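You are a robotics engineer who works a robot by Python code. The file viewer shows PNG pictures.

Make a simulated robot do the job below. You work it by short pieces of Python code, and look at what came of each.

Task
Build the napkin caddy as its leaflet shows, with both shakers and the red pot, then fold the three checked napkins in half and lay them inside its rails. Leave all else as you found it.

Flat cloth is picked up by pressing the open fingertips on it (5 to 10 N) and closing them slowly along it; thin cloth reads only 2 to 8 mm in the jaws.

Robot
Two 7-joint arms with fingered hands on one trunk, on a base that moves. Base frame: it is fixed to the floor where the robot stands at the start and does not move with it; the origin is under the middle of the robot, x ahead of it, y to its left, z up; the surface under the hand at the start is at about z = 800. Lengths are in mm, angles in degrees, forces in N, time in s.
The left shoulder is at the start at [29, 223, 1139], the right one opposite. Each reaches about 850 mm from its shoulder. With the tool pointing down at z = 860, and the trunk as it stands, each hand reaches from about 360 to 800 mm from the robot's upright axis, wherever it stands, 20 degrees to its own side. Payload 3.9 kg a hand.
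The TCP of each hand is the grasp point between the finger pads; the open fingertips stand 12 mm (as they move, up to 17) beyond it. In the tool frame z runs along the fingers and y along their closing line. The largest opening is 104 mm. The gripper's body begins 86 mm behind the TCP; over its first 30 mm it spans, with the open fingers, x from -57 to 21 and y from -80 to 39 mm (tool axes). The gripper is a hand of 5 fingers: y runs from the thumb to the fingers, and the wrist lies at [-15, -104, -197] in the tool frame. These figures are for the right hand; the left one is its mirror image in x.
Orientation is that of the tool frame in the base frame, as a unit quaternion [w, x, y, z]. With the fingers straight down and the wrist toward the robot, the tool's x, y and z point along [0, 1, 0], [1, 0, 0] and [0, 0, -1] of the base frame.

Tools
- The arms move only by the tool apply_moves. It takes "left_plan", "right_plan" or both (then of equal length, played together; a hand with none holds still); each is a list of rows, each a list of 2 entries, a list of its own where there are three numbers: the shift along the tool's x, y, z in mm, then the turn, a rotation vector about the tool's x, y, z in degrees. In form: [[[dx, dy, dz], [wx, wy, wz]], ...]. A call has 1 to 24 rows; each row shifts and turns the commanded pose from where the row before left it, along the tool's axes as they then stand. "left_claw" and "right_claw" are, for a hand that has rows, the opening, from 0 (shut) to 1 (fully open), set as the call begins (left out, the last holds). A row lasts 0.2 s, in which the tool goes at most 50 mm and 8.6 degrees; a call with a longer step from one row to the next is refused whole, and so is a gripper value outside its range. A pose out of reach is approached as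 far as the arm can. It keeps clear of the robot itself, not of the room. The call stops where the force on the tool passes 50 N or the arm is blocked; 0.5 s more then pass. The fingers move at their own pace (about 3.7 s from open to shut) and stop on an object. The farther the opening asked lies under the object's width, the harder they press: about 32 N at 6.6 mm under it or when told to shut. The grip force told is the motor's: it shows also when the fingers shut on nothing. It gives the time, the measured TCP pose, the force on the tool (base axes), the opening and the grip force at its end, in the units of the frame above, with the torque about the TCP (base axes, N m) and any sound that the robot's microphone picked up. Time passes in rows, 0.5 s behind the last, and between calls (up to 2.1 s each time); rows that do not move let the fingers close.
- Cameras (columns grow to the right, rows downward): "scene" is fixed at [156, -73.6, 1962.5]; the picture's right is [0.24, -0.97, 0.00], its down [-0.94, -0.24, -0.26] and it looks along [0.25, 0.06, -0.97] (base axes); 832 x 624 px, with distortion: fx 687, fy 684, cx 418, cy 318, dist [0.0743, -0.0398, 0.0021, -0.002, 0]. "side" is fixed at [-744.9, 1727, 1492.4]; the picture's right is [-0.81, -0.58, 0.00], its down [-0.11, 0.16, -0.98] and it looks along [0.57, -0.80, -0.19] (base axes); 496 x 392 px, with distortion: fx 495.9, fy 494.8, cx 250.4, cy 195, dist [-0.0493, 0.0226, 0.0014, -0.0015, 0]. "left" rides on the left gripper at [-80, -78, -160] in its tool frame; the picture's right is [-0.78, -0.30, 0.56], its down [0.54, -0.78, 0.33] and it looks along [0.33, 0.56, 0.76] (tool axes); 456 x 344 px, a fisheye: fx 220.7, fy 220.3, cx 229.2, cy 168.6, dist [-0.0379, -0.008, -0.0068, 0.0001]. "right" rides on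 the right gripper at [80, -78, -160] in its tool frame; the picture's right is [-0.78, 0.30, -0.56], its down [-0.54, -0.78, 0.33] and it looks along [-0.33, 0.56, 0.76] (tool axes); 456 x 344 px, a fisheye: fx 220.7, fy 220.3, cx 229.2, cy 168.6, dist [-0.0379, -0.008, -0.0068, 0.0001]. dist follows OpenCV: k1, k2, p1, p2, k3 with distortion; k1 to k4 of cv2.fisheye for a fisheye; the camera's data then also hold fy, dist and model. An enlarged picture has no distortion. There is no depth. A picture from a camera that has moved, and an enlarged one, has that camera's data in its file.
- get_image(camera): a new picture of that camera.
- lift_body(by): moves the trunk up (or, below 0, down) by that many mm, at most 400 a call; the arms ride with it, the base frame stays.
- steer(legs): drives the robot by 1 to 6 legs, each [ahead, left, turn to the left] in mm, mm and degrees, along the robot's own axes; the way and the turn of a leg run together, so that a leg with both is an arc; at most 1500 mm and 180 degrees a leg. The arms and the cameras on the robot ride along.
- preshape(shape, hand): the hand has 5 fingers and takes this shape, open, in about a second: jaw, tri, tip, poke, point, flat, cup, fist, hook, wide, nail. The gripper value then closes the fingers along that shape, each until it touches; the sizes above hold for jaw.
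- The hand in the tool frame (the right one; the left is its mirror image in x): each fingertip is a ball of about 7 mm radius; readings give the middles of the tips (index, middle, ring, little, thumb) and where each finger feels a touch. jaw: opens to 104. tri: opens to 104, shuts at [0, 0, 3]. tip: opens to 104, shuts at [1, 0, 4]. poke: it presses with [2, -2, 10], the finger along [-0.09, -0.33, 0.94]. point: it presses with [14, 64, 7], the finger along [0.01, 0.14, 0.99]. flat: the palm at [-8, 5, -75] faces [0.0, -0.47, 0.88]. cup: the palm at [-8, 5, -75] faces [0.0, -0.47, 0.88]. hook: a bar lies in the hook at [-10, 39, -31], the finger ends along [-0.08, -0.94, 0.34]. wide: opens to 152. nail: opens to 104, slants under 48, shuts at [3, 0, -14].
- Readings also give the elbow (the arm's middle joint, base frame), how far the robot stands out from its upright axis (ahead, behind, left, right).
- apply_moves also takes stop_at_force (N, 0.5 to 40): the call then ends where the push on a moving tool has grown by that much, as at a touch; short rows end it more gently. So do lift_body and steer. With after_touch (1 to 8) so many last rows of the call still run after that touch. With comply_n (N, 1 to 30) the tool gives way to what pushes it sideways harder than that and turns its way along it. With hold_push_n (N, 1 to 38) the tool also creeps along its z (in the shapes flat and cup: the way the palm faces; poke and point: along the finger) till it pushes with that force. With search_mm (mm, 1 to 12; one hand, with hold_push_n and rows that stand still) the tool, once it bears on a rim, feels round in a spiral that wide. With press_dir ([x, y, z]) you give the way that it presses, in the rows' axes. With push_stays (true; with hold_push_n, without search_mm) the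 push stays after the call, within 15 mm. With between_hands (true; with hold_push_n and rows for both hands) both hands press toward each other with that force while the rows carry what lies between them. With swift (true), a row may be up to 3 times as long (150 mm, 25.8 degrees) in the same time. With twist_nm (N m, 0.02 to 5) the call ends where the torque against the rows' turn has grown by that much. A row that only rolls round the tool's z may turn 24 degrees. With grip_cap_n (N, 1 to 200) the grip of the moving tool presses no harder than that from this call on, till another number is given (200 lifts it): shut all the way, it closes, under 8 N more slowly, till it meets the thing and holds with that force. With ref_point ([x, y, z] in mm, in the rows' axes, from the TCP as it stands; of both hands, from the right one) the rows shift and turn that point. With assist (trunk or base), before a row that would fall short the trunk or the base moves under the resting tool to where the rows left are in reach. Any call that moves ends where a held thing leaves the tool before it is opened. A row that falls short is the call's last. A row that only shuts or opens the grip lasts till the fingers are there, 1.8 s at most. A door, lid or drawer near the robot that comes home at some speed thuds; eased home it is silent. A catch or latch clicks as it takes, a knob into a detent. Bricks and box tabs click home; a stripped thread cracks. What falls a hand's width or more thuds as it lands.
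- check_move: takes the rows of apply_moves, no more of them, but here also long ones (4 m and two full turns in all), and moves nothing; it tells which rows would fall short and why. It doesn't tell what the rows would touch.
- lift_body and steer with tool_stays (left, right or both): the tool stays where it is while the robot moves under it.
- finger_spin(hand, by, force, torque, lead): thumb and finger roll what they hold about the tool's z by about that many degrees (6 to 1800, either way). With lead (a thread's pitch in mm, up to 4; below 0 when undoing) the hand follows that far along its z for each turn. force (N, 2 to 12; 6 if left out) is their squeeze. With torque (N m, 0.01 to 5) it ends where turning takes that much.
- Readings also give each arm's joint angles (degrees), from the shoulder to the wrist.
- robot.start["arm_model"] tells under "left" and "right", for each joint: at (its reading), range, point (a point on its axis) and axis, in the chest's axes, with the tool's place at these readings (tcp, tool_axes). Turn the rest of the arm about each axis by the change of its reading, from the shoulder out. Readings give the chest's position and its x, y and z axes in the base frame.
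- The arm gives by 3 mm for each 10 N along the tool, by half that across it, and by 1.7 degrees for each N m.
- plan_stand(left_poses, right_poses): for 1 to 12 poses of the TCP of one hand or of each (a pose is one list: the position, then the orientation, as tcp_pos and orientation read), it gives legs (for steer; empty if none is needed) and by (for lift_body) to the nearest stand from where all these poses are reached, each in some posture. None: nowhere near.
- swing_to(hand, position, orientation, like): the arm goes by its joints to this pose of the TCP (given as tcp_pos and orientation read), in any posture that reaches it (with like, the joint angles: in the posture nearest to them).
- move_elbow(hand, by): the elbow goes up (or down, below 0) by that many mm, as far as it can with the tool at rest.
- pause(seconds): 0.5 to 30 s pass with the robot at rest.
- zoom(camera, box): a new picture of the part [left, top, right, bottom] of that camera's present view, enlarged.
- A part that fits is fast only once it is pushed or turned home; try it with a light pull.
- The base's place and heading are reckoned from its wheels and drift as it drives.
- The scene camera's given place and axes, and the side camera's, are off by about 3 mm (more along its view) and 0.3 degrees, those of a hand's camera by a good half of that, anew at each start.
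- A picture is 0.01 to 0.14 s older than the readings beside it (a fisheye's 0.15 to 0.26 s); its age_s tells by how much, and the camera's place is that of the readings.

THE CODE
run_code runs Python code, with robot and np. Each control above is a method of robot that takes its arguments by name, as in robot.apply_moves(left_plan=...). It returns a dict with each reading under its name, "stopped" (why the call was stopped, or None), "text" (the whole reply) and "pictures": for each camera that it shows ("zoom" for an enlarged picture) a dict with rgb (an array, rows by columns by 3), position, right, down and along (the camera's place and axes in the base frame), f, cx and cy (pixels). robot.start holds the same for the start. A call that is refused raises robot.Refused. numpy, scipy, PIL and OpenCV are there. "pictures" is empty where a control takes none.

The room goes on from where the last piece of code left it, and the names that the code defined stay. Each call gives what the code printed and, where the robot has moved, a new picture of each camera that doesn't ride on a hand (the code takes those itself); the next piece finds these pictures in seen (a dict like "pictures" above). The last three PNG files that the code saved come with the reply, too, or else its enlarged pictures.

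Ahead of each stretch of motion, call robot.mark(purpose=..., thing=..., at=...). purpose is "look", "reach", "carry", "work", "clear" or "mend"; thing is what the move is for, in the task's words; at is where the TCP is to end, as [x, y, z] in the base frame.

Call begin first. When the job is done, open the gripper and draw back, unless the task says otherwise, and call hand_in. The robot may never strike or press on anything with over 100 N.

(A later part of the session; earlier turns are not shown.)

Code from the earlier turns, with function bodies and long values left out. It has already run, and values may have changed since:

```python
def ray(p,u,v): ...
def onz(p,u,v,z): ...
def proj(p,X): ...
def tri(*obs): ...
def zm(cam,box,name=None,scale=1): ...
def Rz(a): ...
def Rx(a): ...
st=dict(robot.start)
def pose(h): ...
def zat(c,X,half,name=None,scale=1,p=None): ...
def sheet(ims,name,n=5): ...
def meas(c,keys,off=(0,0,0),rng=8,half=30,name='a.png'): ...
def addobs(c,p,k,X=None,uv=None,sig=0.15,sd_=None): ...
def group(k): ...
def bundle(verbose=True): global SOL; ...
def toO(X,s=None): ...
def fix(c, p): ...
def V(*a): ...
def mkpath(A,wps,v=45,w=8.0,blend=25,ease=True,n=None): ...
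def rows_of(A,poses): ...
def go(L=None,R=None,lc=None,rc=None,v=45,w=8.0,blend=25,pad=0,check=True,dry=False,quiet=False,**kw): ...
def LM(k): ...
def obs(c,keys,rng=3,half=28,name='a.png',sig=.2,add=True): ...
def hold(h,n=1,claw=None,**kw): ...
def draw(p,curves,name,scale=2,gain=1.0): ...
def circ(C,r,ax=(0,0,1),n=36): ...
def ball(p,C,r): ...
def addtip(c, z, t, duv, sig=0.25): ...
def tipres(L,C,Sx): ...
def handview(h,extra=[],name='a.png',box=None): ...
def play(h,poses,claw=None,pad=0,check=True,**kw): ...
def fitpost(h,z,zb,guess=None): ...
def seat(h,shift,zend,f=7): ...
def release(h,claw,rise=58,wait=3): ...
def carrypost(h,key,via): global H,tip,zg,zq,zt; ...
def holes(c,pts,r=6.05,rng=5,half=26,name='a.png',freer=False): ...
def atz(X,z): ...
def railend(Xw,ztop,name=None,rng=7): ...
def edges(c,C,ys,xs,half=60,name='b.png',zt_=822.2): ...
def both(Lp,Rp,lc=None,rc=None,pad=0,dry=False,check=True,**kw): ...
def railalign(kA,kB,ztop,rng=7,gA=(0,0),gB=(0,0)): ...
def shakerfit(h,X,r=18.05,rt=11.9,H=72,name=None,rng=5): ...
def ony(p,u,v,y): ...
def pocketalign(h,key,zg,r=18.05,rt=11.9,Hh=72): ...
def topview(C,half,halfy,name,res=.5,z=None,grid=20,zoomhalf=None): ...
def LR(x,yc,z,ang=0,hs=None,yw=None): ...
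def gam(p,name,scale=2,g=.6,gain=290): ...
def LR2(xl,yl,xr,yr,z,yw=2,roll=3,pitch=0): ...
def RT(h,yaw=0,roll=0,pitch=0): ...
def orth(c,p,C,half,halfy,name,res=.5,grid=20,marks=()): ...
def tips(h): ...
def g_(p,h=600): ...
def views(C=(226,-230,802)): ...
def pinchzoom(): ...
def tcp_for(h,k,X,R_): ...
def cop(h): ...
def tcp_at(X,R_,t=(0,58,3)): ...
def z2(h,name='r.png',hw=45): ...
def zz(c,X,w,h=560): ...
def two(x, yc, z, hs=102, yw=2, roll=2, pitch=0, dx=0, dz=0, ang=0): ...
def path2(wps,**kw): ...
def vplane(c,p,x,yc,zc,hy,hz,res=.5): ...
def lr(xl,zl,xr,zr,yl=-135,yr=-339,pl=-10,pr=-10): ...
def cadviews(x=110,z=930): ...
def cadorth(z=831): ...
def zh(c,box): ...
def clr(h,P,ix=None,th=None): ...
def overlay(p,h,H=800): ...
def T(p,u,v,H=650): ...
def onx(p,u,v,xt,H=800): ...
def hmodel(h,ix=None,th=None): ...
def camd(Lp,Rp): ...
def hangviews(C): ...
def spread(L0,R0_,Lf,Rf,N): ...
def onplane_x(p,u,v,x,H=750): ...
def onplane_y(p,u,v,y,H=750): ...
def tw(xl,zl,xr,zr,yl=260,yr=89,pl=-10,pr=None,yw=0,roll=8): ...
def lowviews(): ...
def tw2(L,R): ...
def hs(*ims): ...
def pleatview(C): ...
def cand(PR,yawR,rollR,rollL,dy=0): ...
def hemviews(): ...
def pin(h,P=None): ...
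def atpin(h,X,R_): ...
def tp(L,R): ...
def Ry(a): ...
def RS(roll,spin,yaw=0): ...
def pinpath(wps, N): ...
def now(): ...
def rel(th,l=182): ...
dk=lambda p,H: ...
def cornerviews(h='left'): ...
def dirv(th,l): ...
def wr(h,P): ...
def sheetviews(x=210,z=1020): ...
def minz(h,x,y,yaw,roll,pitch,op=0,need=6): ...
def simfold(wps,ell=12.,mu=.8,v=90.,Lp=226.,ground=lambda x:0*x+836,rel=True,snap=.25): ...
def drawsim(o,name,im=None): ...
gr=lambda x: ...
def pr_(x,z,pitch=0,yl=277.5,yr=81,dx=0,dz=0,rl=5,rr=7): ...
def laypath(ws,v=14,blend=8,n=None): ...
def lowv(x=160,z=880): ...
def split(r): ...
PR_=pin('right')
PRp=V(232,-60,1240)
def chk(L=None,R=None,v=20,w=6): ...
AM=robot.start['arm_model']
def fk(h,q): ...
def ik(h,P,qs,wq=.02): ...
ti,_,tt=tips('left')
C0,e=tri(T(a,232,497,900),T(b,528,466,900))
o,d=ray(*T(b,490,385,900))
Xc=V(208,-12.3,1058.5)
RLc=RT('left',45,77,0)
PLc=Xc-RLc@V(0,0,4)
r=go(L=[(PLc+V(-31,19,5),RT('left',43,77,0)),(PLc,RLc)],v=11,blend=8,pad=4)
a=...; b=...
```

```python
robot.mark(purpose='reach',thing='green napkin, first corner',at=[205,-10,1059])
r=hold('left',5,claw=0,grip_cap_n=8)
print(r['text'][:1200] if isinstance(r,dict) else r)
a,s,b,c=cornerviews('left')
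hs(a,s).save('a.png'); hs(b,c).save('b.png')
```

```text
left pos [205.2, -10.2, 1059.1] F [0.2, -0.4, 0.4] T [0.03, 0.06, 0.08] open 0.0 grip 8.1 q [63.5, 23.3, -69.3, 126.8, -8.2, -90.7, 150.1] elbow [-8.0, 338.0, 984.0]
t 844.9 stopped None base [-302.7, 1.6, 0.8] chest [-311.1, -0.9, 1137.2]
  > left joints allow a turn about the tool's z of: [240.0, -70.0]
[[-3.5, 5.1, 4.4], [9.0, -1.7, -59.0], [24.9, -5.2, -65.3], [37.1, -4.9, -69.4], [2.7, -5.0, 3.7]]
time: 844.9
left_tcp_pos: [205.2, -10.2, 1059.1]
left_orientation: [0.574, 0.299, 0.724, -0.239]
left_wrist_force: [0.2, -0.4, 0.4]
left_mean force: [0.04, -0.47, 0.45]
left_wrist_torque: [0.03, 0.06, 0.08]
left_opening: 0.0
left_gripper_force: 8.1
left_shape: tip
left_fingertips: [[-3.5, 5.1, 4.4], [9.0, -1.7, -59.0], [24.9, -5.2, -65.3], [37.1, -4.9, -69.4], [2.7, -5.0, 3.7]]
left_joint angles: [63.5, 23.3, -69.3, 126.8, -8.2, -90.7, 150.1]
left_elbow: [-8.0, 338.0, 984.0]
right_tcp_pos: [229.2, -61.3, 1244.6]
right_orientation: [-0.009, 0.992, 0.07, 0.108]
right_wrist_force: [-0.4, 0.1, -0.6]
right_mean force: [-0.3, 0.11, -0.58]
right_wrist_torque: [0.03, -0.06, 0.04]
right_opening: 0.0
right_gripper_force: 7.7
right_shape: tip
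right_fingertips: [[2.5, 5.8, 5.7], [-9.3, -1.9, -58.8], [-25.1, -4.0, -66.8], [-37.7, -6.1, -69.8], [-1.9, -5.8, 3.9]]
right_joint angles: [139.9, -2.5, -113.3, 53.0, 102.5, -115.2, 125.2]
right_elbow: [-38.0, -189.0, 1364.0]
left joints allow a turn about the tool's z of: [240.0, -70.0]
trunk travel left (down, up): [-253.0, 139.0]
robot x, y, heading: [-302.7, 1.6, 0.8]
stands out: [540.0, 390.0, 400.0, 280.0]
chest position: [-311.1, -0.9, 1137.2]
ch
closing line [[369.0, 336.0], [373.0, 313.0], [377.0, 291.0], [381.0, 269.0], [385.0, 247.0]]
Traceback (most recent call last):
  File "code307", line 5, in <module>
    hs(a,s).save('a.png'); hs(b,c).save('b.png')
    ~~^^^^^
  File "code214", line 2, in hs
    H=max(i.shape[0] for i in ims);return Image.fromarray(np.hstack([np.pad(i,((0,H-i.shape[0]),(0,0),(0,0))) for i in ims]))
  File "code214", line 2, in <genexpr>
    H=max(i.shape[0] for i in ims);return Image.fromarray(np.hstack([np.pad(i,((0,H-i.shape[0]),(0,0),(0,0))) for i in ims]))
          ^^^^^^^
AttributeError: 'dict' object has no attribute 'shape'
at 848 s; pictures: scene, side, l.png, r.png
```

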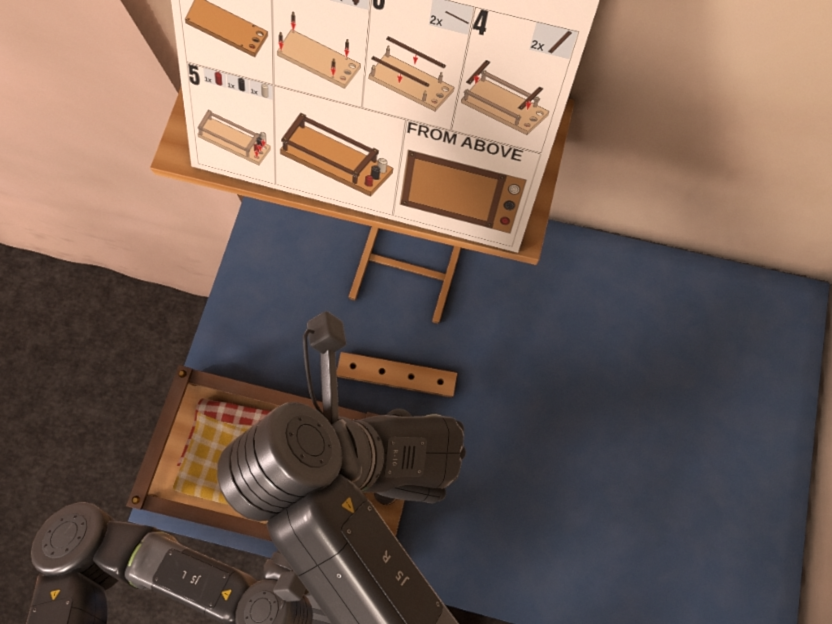

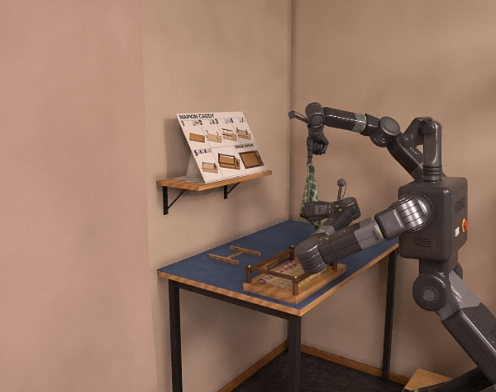

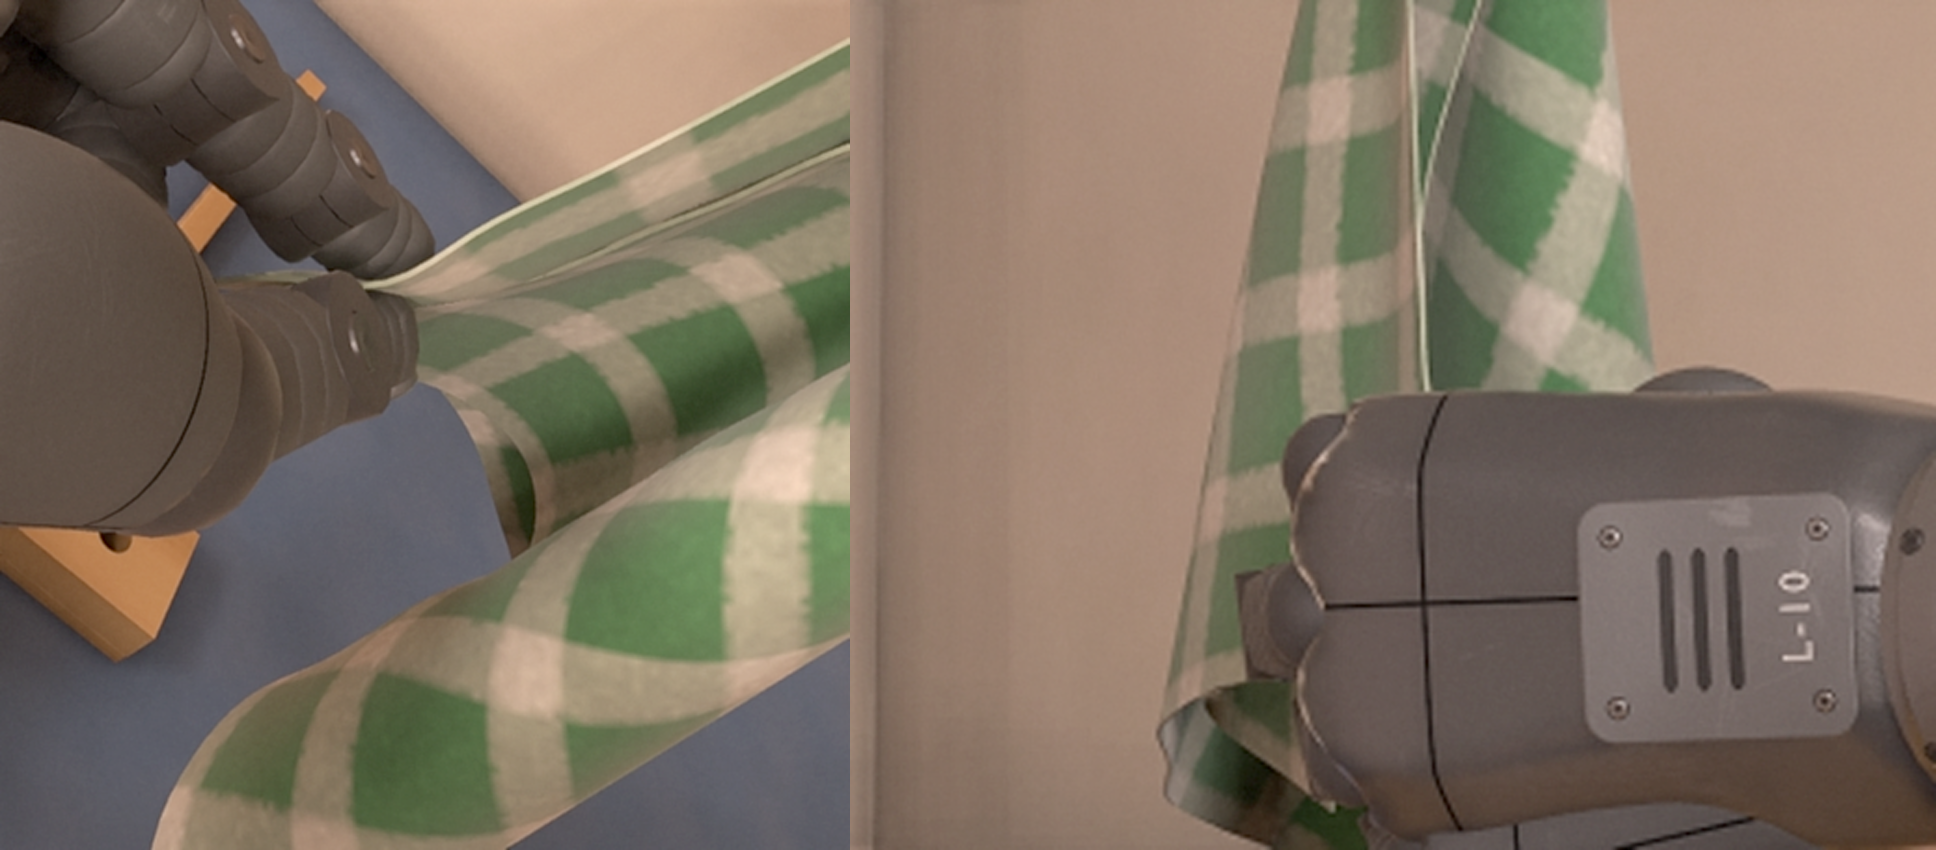

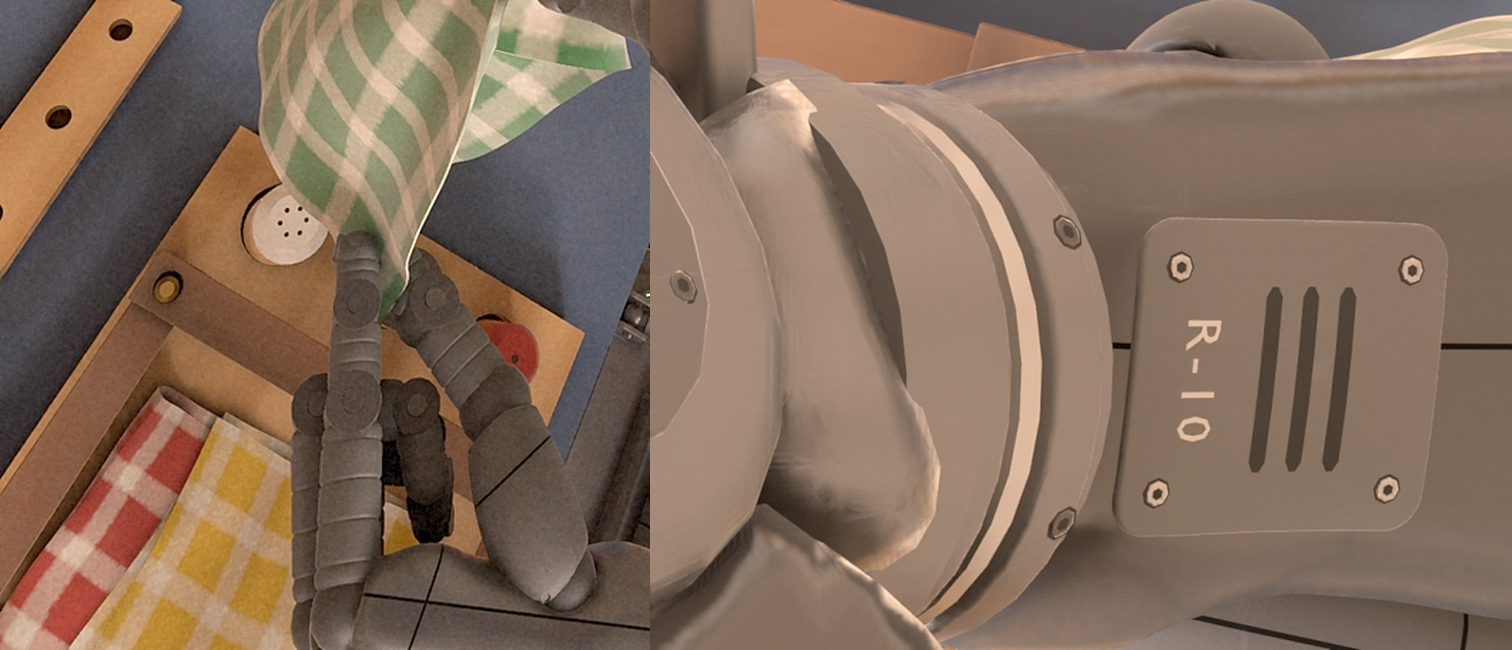

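```python
import inspect
print(now())
```

```text
((array([ 208.09,  -13.02, 1058.57]), array([[-0.16,  0.71,  0.69],
       [ 0.16,  0.71, -0.69],
       [-0.97, -0.  , -0.23]])), (array([ 230.51,  -61.1 , 1239.98]), array([[ 0.97,  0.14,  0.21],
       [ 0.14, -0.99,  0.03],
       [ 0.22, -0.  , -0.98]])))
at 848 s; pictures: none, as the robot has not moved
```

```python
def unit(*a): v=V(*a); return v/np.linalg.norm(v)
w0=now()
L1=V(205,38,1090);L2=V(200,95,1172);L3=V(200,112,1252)
w1=((L1,RT('left',15,65,0)),(L1+185*unit(.05,-.64,.76),RT('right',-38,12,0)))
w2=((L2,RT('left',0,35,0)),(L2+184*unit(0,-1,.08),RT('right',-6,25,0)))
w3=((L3,RT('left',0,18,0)),(L3+184*unit(0,-.53,-.85),RT('right',0,78,0)))
A,B=pinpath([w0,w1,w2,w3],24)
for P,Q in zip(A,B):
    print(pin('left',P).round(0),pin('right',Q).round(0),round(np.linalg.norm(pin('left',P)-pin('right',Q)),1),camd(P,Q),round(np.linalg.norm(wr('left',P)-wr('right',Q))))
both(A,B,dry=True)
```

```text
[ 208.  -11. 1060.] [ 229.  -63. 1240.] 188.7 315.0 377
[ 208.   -5. 1062.] [ 227.  -65. 1239.] 188.2 301.0 367
[ 208.    1. 1065.] [ 225.  -68. 1238.] 187.7 288.0 360
[ 207.    7. 1068.] [ 223.  -71. 1238.] 187.2 275.0 356
[ 207.   14. 1073.] [ 221.  -73. 1237.] 186.7 263.0 355
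[ 206.   21. 1077.] [ 219.  -76. 1235.] 186.1 251.0 357
[ 206.   29. 1083.] [ 217.  -78. 1234.] 185.6 242.0 361
[ 205.   37. 1089.] [ 215.  -81. 1232.] 185.1 234.0 369
[ 204.   46. 1097.] [ 212.  -84. 1229.] 184.9 224.0 371
[ 203.   57. 1109.] [ 209.  -88. 1224.] 184.7 215.0 375
[ 202.   68. 1124.] [ 206.  -91. 1217.] 184.5 209.0 380
[ 201.   79. 1141.] [ 203.  -93. 1208.] 184.4 204.0 387
[ 200.   87. 1157.] [ 201.  -92. 1198.] 184.2 202.0 393
[ 200.   94. 1170.] [ 200.  -89. 1189.] 184.0 202.0 400
[ 200.   99. 1180.] [ 200.  -85. 1179.] 184.0 213.0 411
[ 200.  104. 1190.] [ 200.  -79. 1169.] 184.0 226.0 422
[ 200.  108. 1199.] [ 200.  -71. 1159.] 184.0 239.0 434
[ 200.  112. 1209.] [ 200.  -63. 1149.] 184.0 251.0 445
[ 200.  114. 1218.] [ 200.  -52. 1139.] 184.0 264.0 455
[ 200.  116. 1226.] [ 200.  -41. 1130.] 184.0 276.0 465
[ 200.  116. 1235.] [ 200.  -27. 1120.] 184.0 287.0 473
[ 200.  116. 1242.] [ 200.  -12. 1110.] 184.0 298.0 481
[ 200.  114. 1249.] [ 200.    5. 1100.] 184.0 308.0 487
[ 200.  112. 1252.] [ 200.   15. 1096.] 184.0 312.0 490
CHECK 24 every row is in reach
left fingertips at the last pose, as now bent (base frame): [[204.0, 110.0, 1252.0], [196.0, 140.0, 1309.0], [194.0, 158.0, 1311.0], [193.0, 171.0, 1311.0], [194.0, 116.0, 1252.0]]
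right fingertips at the last pose, as now bent (base frame): [[204.0, 16.0, 1099.0], [197.0, -49.0, 1100.0], [195.0, -60.0, 1086.0], [193.0, -66.0, 1075.0], [193.0, 14.0, 1094.0]]
at 849 s; pictures: scene, side
```

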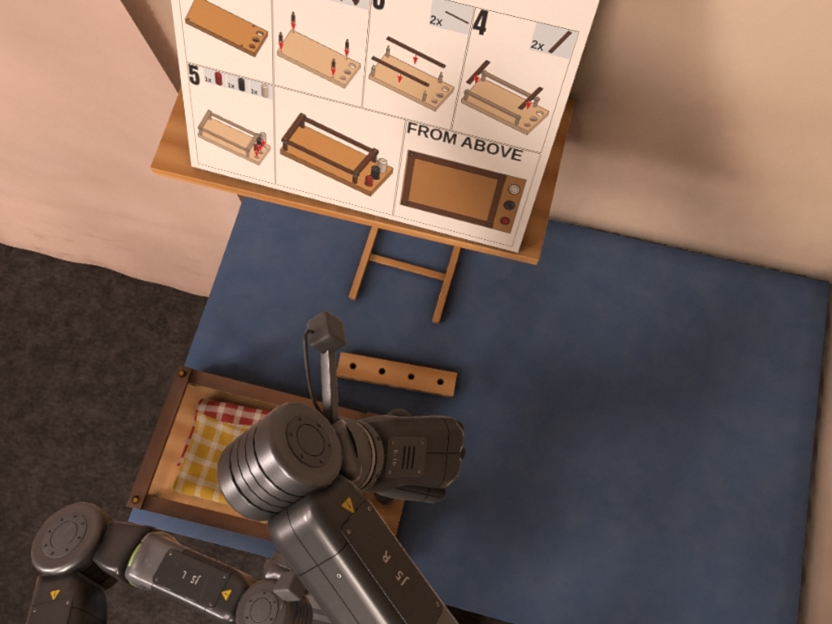

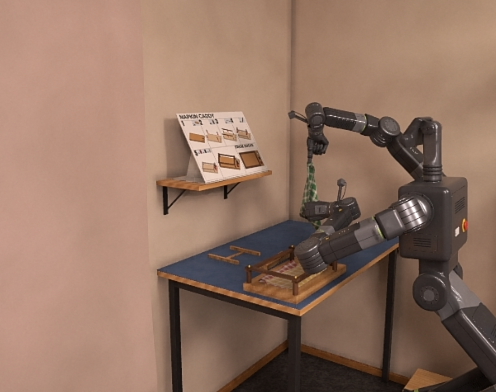

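```python
q=np.array(st['left_joint angles'])
for P in A[::2]:
    q,e=ik('left',P,q); pts=fk('left',q)[2]
    print(q.round(0),round(e,1),[p.round(0).tolist() for p in pts[3:]])
q=np.array(st['right_joint angles'])
for P in B[1::2]:
    q,e=ik('right',P,q); pts=fk('right',q)[2]
    print(q.round(0),round(e,1),[p.round(0).tolist() for p in pts[3:]])
print(AM['left']['range'],AM['right']['range'])
```

```text
[ 64.  25. -69. 127.  -6. -88. 149.] 0.0 [[-9.0, 348.0, 987.0], [5.0, 255.0, 1017.0], [-4.0, 64.0, 1093.0], [49.0, 55.0, 1082.0]]
[ 66.  32. -66. 129.   5. -78. 144.] 0.0 [[-20.0, 385.0, 1006.0], [2.0, 294.0, 1035.0], [8.0, 101.0, 1108.0], [60.0, 86.0, 1095.0]]
[ 69.  39. -64. 128.  17. -67. 138.] 0.0 [[-34.0, 420.0, 1030.0], [-2.0, 331.0, 1058.0], [24.0, 138.0, 1126.0], [72.0, 117.0, 1111.0]]
[ 73.  46. -63. 126.  32. -57. 128.] 0.0 [[-49.0, 448.0, 1056.0], [-6.0, 363.0, 1084.0], [43.0, 174.0, 1147.0], [88.0, 147.0, 1130.0]]
[ 79.  50. -63. 122.  50. -53. 113.] 0.0 [[-56.0, 464.0, 1086.0], [-6.0, 384.0, 1116.0], [61.0, 201.0, 1181.0], [102.0, 171.0, 1159.0]]
[ 88.  50. -62. 117.  68. -59.  95.] 0.0 [[-54.0, 466.0, 1119.0], [-1.0, 392.0, 1158.0], [74.0, 218.0, 1238.0], [112.0, 189.0, 1211.0]]
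[ 96.  47. -61. 109.  79. -70.  80.] 0.0 [[-43.0, 456.0, 1151.0], [10.0, 389.0, 1200.0], [87.0, 225.0, 1298.0], [122.0, 198.0, 1265.0]]
[101.  44. -61. 103.  84. -78.  71.] 0.0 [[-34.0, 443.0, 1176.0], [18.0, 380.0, 1231.0], [96.0, 223.0, 1339.0], [129.0, 199.0, 1303.0]]
[105.  43. -61. 100.  85. -82.  69.] 0.0 [[-31.0, 436.0, 1193.0], [20.0, 375.0, 1252.0], [96.0, 222.0, 1366.0], [129.0, 200.0, 1328.0]]
[109.  41. -62.  96.  86. -87.  66.] 0.0 [[-28.0, 426.0, 1211.0], [22.0, 367.0, 1272.0], [96.0, 217.0, 1392.0], [129.0, 198.0, 1352.0]]
[113.  38. -63.  93.  86. -91.  64.] 0.0 [[-25.0, 414.0, 1228.0], [24.0, 356.0, 1292.0], [96.0, 208.0, 1415.0], [129.0, 191.0, 1374.0]]
[116.  35. -64.  89.  86. -94.  62.] 0.0 [[-21.0, 400.0, 1245.0], [26.0, 342.0, 1310.0], [96.0, 193.0, 1435.0], [129.0, 179.0, 1393.0]]
[ 141.    3. -112.   62.  101. -110.  122.] 0.0 [[-42.0, -215.0, 1371.0], [23.0, -147.0, 1401.0], [142.0, 17.0, 1434.0], [160.0, -11.0, 1390.0]]
[ 143.    9. -109.   70.   99. -105.  116.] 0.0 [[-48.0, -250.0, 1376.0], [14.0, -178.0, 1404.0], [123.0, -6.0, 1432.0], [147.0, -31.0, 1389.0]]
[ 143.   14. -107.   78.   97.  -99.  108.] 0.0 [[-53.0, -283.0, 1374.0], [6.0, -208.0, 1402.0], [108.0, -32.0, 1430.0], [137.0, -52.0, 1387.0]]
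[ 143.   20. -105.   84.   96.  -94.  100.] 0.0 [[-56.0, -314.0, 1367.0], [1.0, -238.0, 1396.0], [98.0, -59.0, 1426.0], [129.0, -73.0, 1383.0]]
[ 141.   28. -103.   91.   95.  -86.   95.] 0.0 [[-62.0, -357.0, 1351.0], [-6.0, -281.0, 1380.0], [86.0, -101.0, 1416.0], [121.0, -106.0, 1373.0]]
[ 138.   36. -100.   98.   94.  -77.   88.] 0.0 [[-67.0, -398.0, 1324.0], [-11.0, -323.0, 1355.0], [81.0, -143.0, 1394.0], [116.0, -138.0, 1352.0]]
[133.  42. -98. 103.  94. -68.  80.] 0.0 [[-68.0, -426.0, 1295.0], [-9.0, -352.0, 1325.0], [85.0, -174.0, 1366.0], [120.0, -160.0, 1326.0]]
[128.  48. -98. 108.  92. -57.  84.] 0.0 [[-71.0, -450.0, 1264.0], [-11.0, -376.0, 1290.0], [86.0, -199.0, 1326.0], [121.0, -176.0, 1290.0]]
[122.  52. -97. 112.  87. -45.  90.] 0.0 [[-73.0, -466.0, 1234.0], [-11.0, -392.0, 1253.0], [88.0, -213.0, 1278.0], [122.0, -183.0, 1248.0]]
[114.  54. -97. 116.  77. -32. 100.] 0.0 [[-69.0, -473.0, 1203.0], [-7.0, -397.0, 1213.0], [90.0, -216.0, 1225.0], [124.0, -180.0, 1201.0]]
[ 98.  53. -89. 117.  58. -24. 115.] 0.0 [[-54.0, -469.0, 1151.0], [5.0, -391.0, 1157.0], [93.0, -205.0, 1167.0], [127.0, -164.0, 1152.0]]
[ 82.  49. -77. 116.  42. -21. 125.] 0.0 [[-42.0, -454.0, 1091.0], [15.0, -374.0, 1100.0], [96.0, -186.0, 1123.0], [129.0, -143.0, 1114.0]]
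[[-66.0, 170.0], [-23.0, 147.0], [-147.0, 147.0], [2.0, 144.0], [-164.0, 164.0], [-115.0, 115.0], [-172.0, 172.0]] [[-66.0, 170.0], [-23.0, 147.0], [-147.0, 147.0], [2.0, 144.0], [-164.0, 164.0], [-115.0, 115.0], [-172.0, 172.0]]
at 849 s; pictures: none, as the robot has not moved
```

```python
robot.mark(purpose='work',thing='green napkin: turn it so it hangs from its corner',at=A[-1][0].round(0).tolist())
r=both(A,B)
pl,prr,zs,z3=hangviews(V(200,70,1110))
```

```text
left pos [198.7, 112.6, 1255.6] F [0.6, -1.7, -2.7] T [0.07, 0.07, 0.0] open 0.0 grip 7.9 q [119.4, 35.6, -68.4, 88.8, 88.2, -91.8, 61.7] elbow [-30.0, 400.0, 1260.0]
right pos [198.0, 8.8, 1097.0] F [-0.1, 2.7, 4.4] T [-0.19, 0.16, -0.11] open 0.0 grip 8.2 q [85.9, 49.6, -81.9, 116.7, 39.2, -19.9, 130.5] elbow [-42.0, -458.0, 1105.1]
t 853.9 stopped None base [-302.7, 1.6, 0.8] chest [-311.2, -1.6, 1137.1]
  > left joints allow a turn about the tool's z of: [120.0, -90.0]
  > right joints allow a turn about the tool's z of: [150.0, -360.0]
[[-3.5, 5.1, 4.4], [9.0, -1.7, -59.0], [25.2, -3.8, -66.1], [37.1, -4.9, -69.4], [5.2, -3.6, 1.5]] [[4.2, 3.2, 4.7], [-9.3, -1.9, -58.8], [-25.1, -4.0, -66.8], [-37.7, -6.1, -69.8], [-4.2, -4.5, 3.3]]
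at 857 s; pictures: scene, side, l.png, r.png
```

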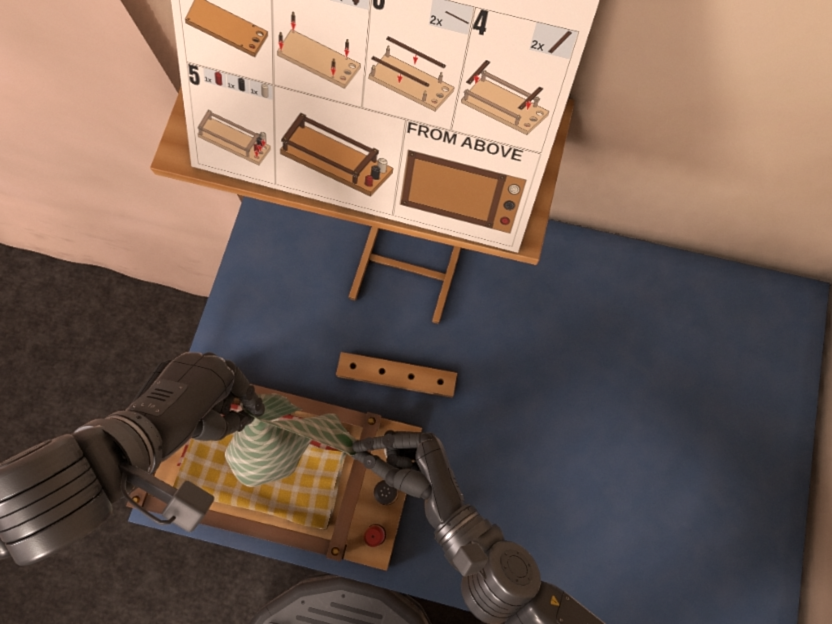

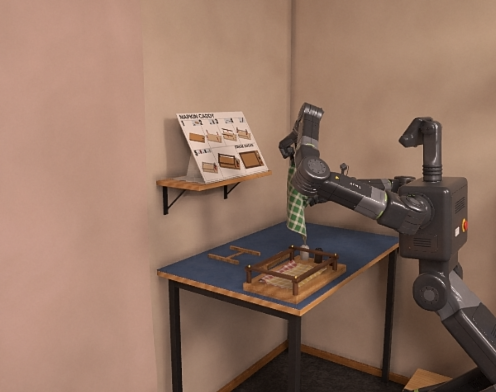

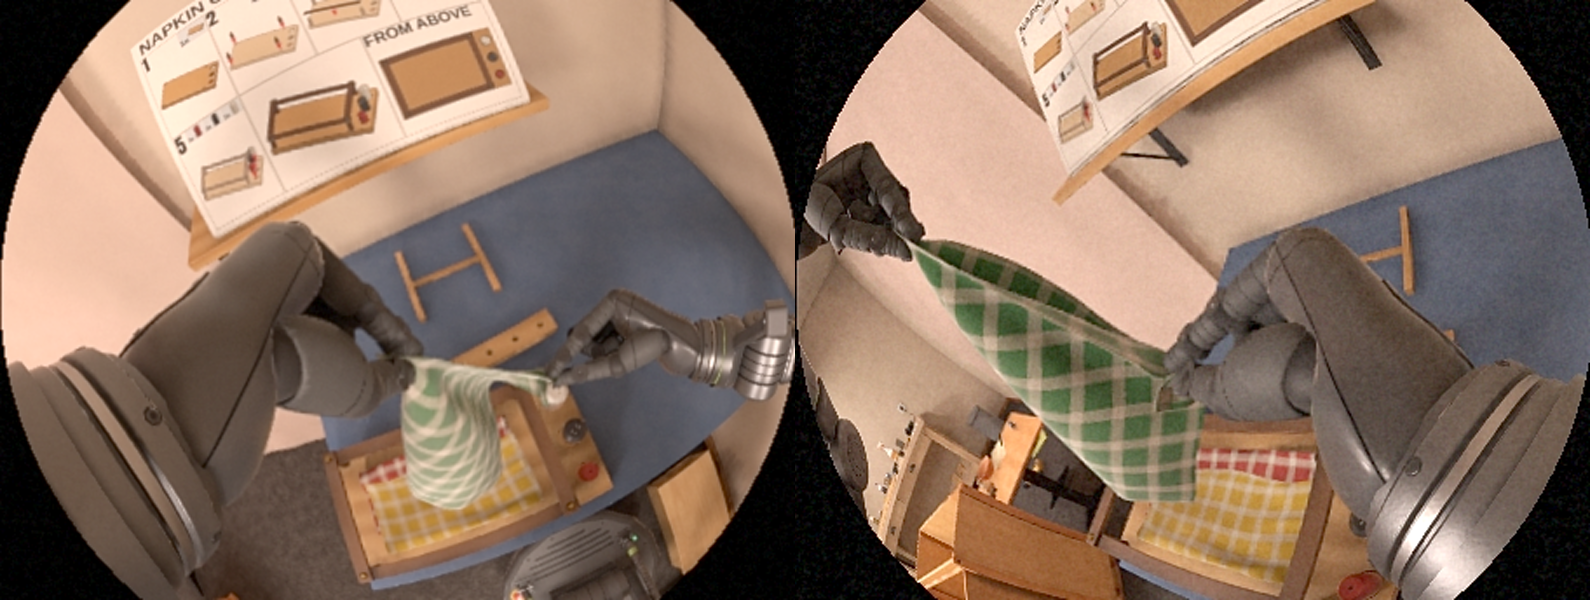

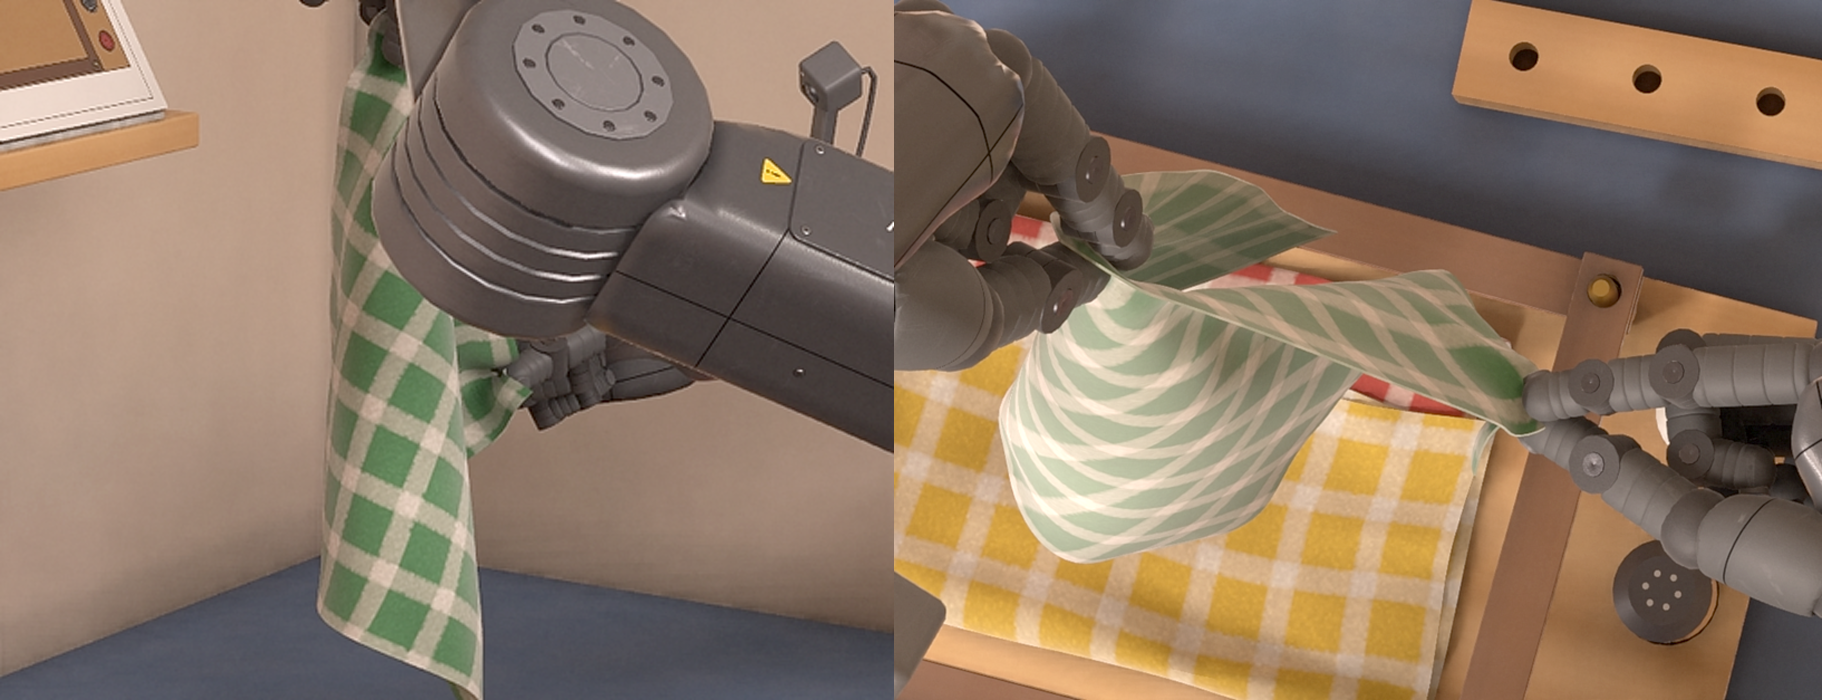

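```python
a=fix('left',zm('left',[185,165,295,275])); b=fix('right',zm('right',[161,165,271,275]))
c=fix('scene',zat('scene',pin('left'),45)); d=fix('right',zat('right',pin('left'),40))
hs(g_(a,700),g_(b,700)).save('a.png'); hs(g_(c,700),g_(d,700)).save('b.png')
print(pin('left'),pin('right'),np.linalg.norm(pin('left')-pin('right')))
```

```text
[ 199.45  112.49 1252.53] [ 197.34   12.71 1096.17] 185.49621235835178
at 859 s; pictures: a.png, b.png
```

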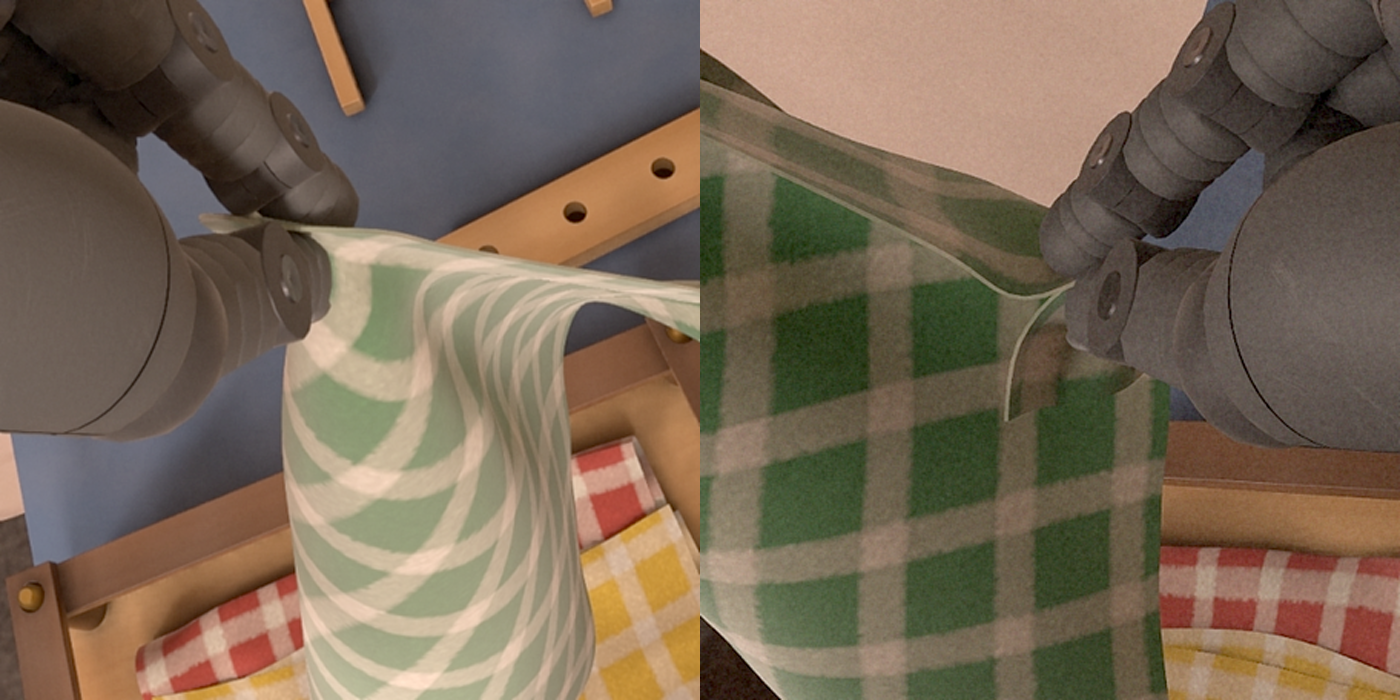

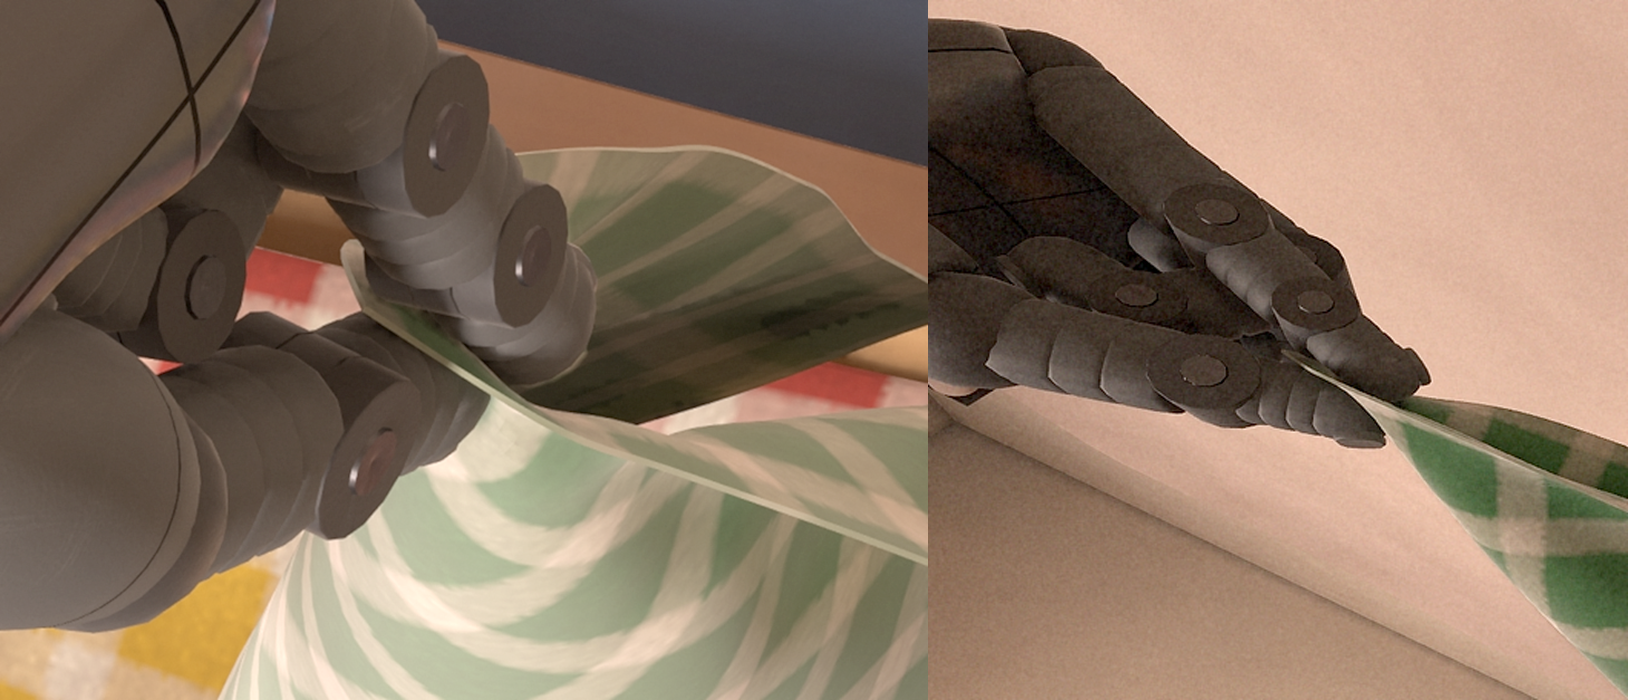

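```python
robot.mark(purpose='clear',thing='green napkin: let go of the ridge',at=[198,0,1078])
Pr=pose('right')
r=go(R=[(Pr[0]+V(0,6,0),Pr[1]),(Pr[0]+V(0,6,-6),Pr[1]),(Pr[0]+V(0,-6,-18),RT('right',0,80,0))],rc=.27,v=7,blend=4,pad=3)
print(r['left_fingertips'])
pl,prr,zs,z3=hangviews(V(200,80,1090))
```

```text
right pos [199.6, 4.4, 1078.7] F [-0.3, 1.3, 1.9] T [-0.23, 0.16, -0.13] open 29.9 grip 0.1 q [78.6, 49.8, -78.0, 116.3, 33.6, -18.0, 131.6] elbow [-49.0, -459.0, 1078.0]
t 861.7 stopped None base [-302.7, 1.6, 0.8] chest [-311.1, -1.7, 1137.0]
  > right joints allow a turn about the tool's z of: [160.0, -360.0]
[[-3.5, 5.1, 4.4], [9.0, -1.7, -59.0], [25.2, -3.8, -66.1], [37.1, -4.9, -69.4], [5.2, -3.6, 1.5]]
at 865 s; pictures: scene, side, l.png, r.png
```

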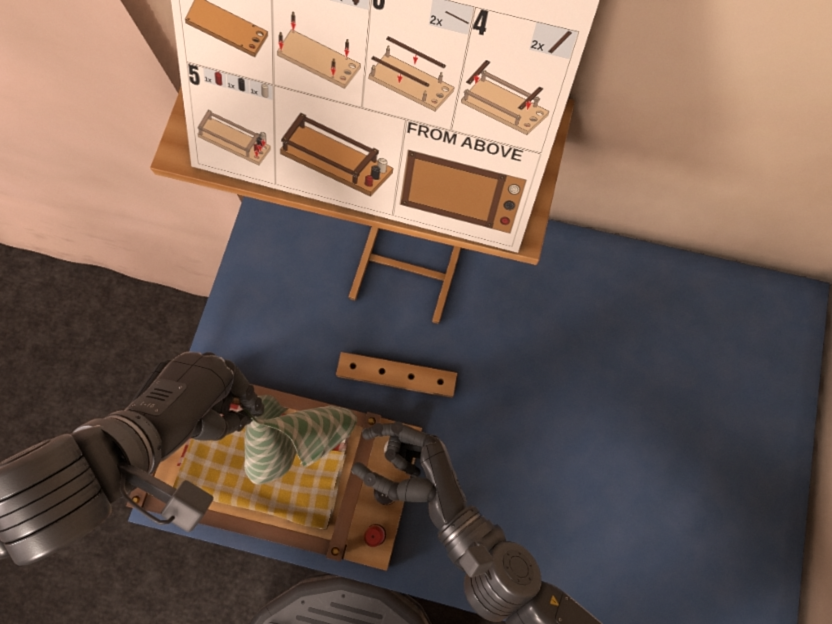

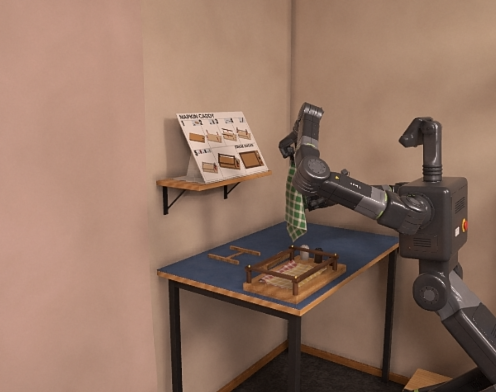

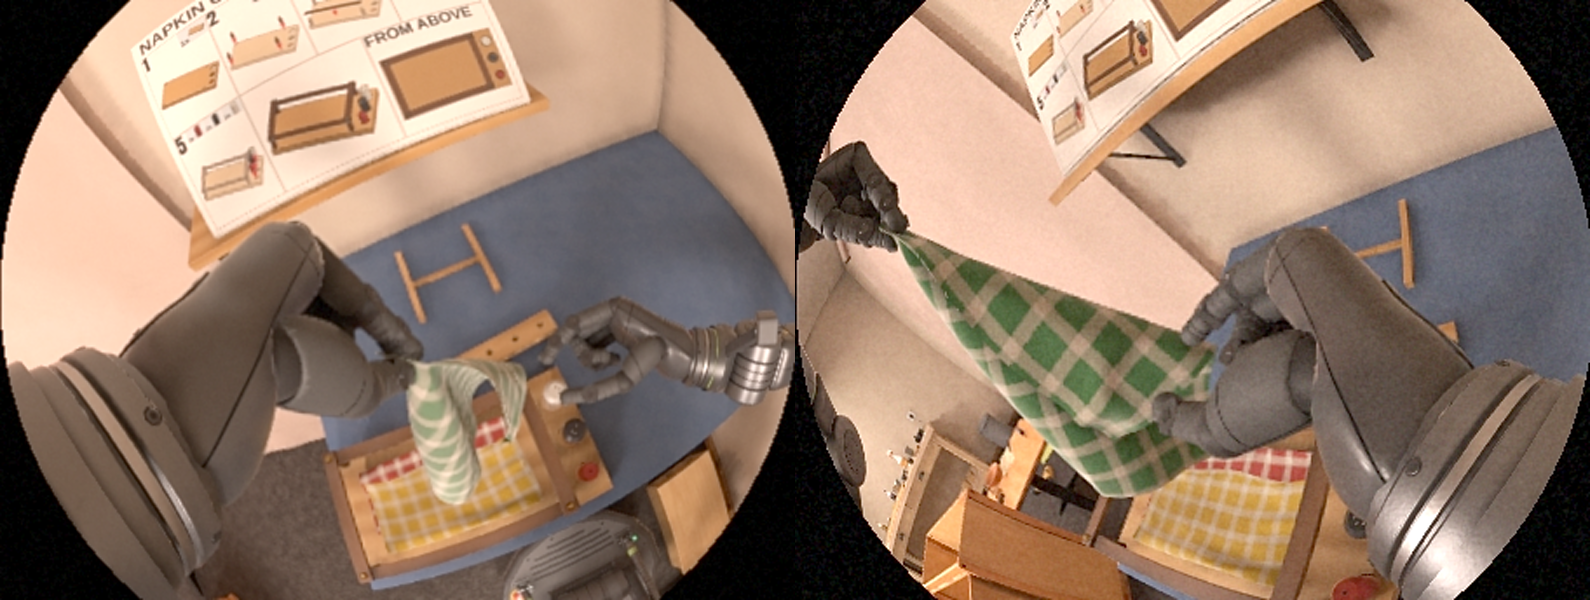

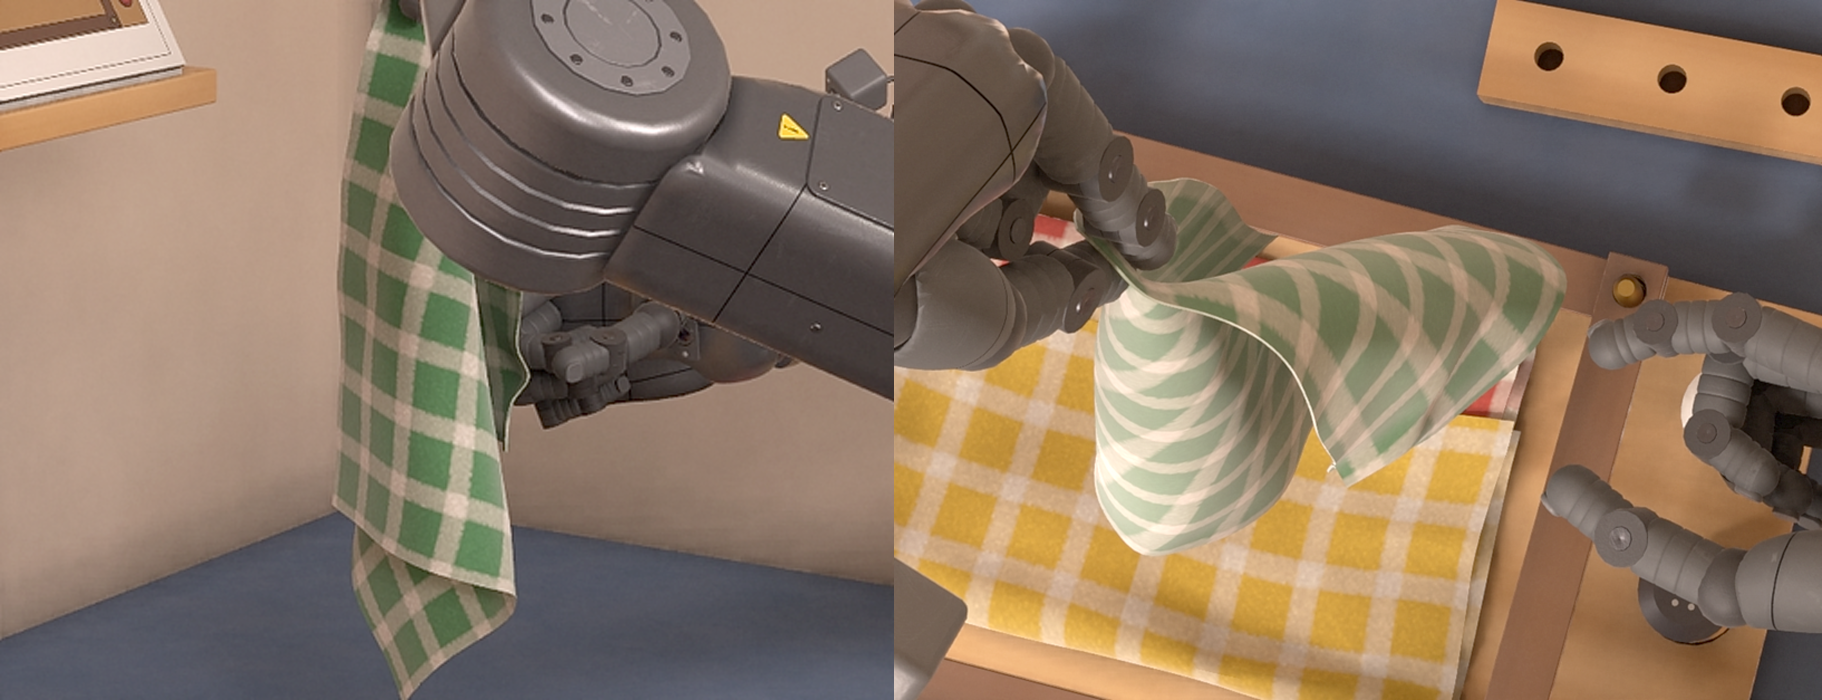

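```python
C=V(185,60,1070)
a=fix('left',zat('left',C,32)); b=fix('right',zat('right',C,60)); c=fix('scene',zat('scene',C,60)); s=fix('side',zat('side',C,24))
hs(g_(a,850),g_(b,850)).save('a.png'); hs(g_(c,850),g_(s,850)).save('b.png')
print([p['rgb'].shape for p in (a,b,c,s)])
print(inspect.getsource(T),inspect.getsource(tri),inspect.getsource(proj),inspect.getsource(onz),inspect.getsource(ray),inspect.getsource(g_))
```

```text
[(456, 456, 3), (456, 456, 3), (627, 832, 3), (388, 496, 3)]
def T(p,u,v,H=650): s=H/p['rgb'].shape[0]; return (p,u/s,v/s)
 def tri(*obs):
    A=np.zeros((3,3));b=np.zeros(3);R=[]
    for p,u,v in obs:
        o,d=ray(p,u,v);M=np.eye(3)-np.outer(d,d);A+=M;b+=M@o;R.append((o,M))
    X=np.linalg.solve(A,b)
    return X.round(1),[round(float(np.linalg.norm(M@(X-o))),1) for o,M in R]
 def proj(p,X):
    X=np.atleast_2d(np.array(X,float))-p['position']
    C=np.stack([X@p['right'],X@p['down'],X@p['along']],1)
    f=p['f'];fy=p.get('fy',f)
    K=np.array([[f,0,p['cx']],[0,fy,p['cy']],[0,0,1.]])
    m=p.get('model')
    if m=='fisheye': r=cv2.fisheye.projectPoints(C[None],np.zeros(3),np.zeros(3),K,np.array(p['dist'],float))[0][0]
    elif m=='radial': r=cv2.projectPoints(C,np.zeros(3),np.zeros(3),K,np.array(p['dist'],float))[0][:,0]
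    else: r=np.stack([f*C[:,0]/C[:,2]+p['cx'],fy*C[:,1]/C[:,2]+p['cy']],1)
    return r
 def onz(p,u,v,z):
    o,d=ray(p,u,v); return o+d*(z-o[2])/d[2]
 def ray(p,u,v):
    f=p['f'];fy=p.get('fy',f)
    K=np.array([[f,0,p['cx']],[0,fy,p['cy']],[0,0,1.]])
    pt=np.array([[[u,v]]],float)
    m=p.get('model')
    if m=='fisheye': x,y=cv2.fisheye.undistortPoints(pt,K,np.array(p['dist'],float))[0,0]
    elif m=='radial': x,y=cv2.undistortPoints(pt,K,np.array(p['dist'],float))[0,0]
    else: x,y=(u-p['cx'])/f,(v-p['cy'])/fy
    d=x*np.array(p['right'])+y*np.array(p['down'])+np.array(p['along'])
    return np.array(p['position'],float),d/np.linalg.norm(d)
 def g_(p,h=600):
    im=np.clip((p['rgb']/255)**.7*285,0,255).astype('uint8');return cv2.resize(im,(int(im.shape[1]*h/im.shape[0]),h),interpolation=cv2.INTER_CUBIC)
at 865 s; pictures: a.png
```

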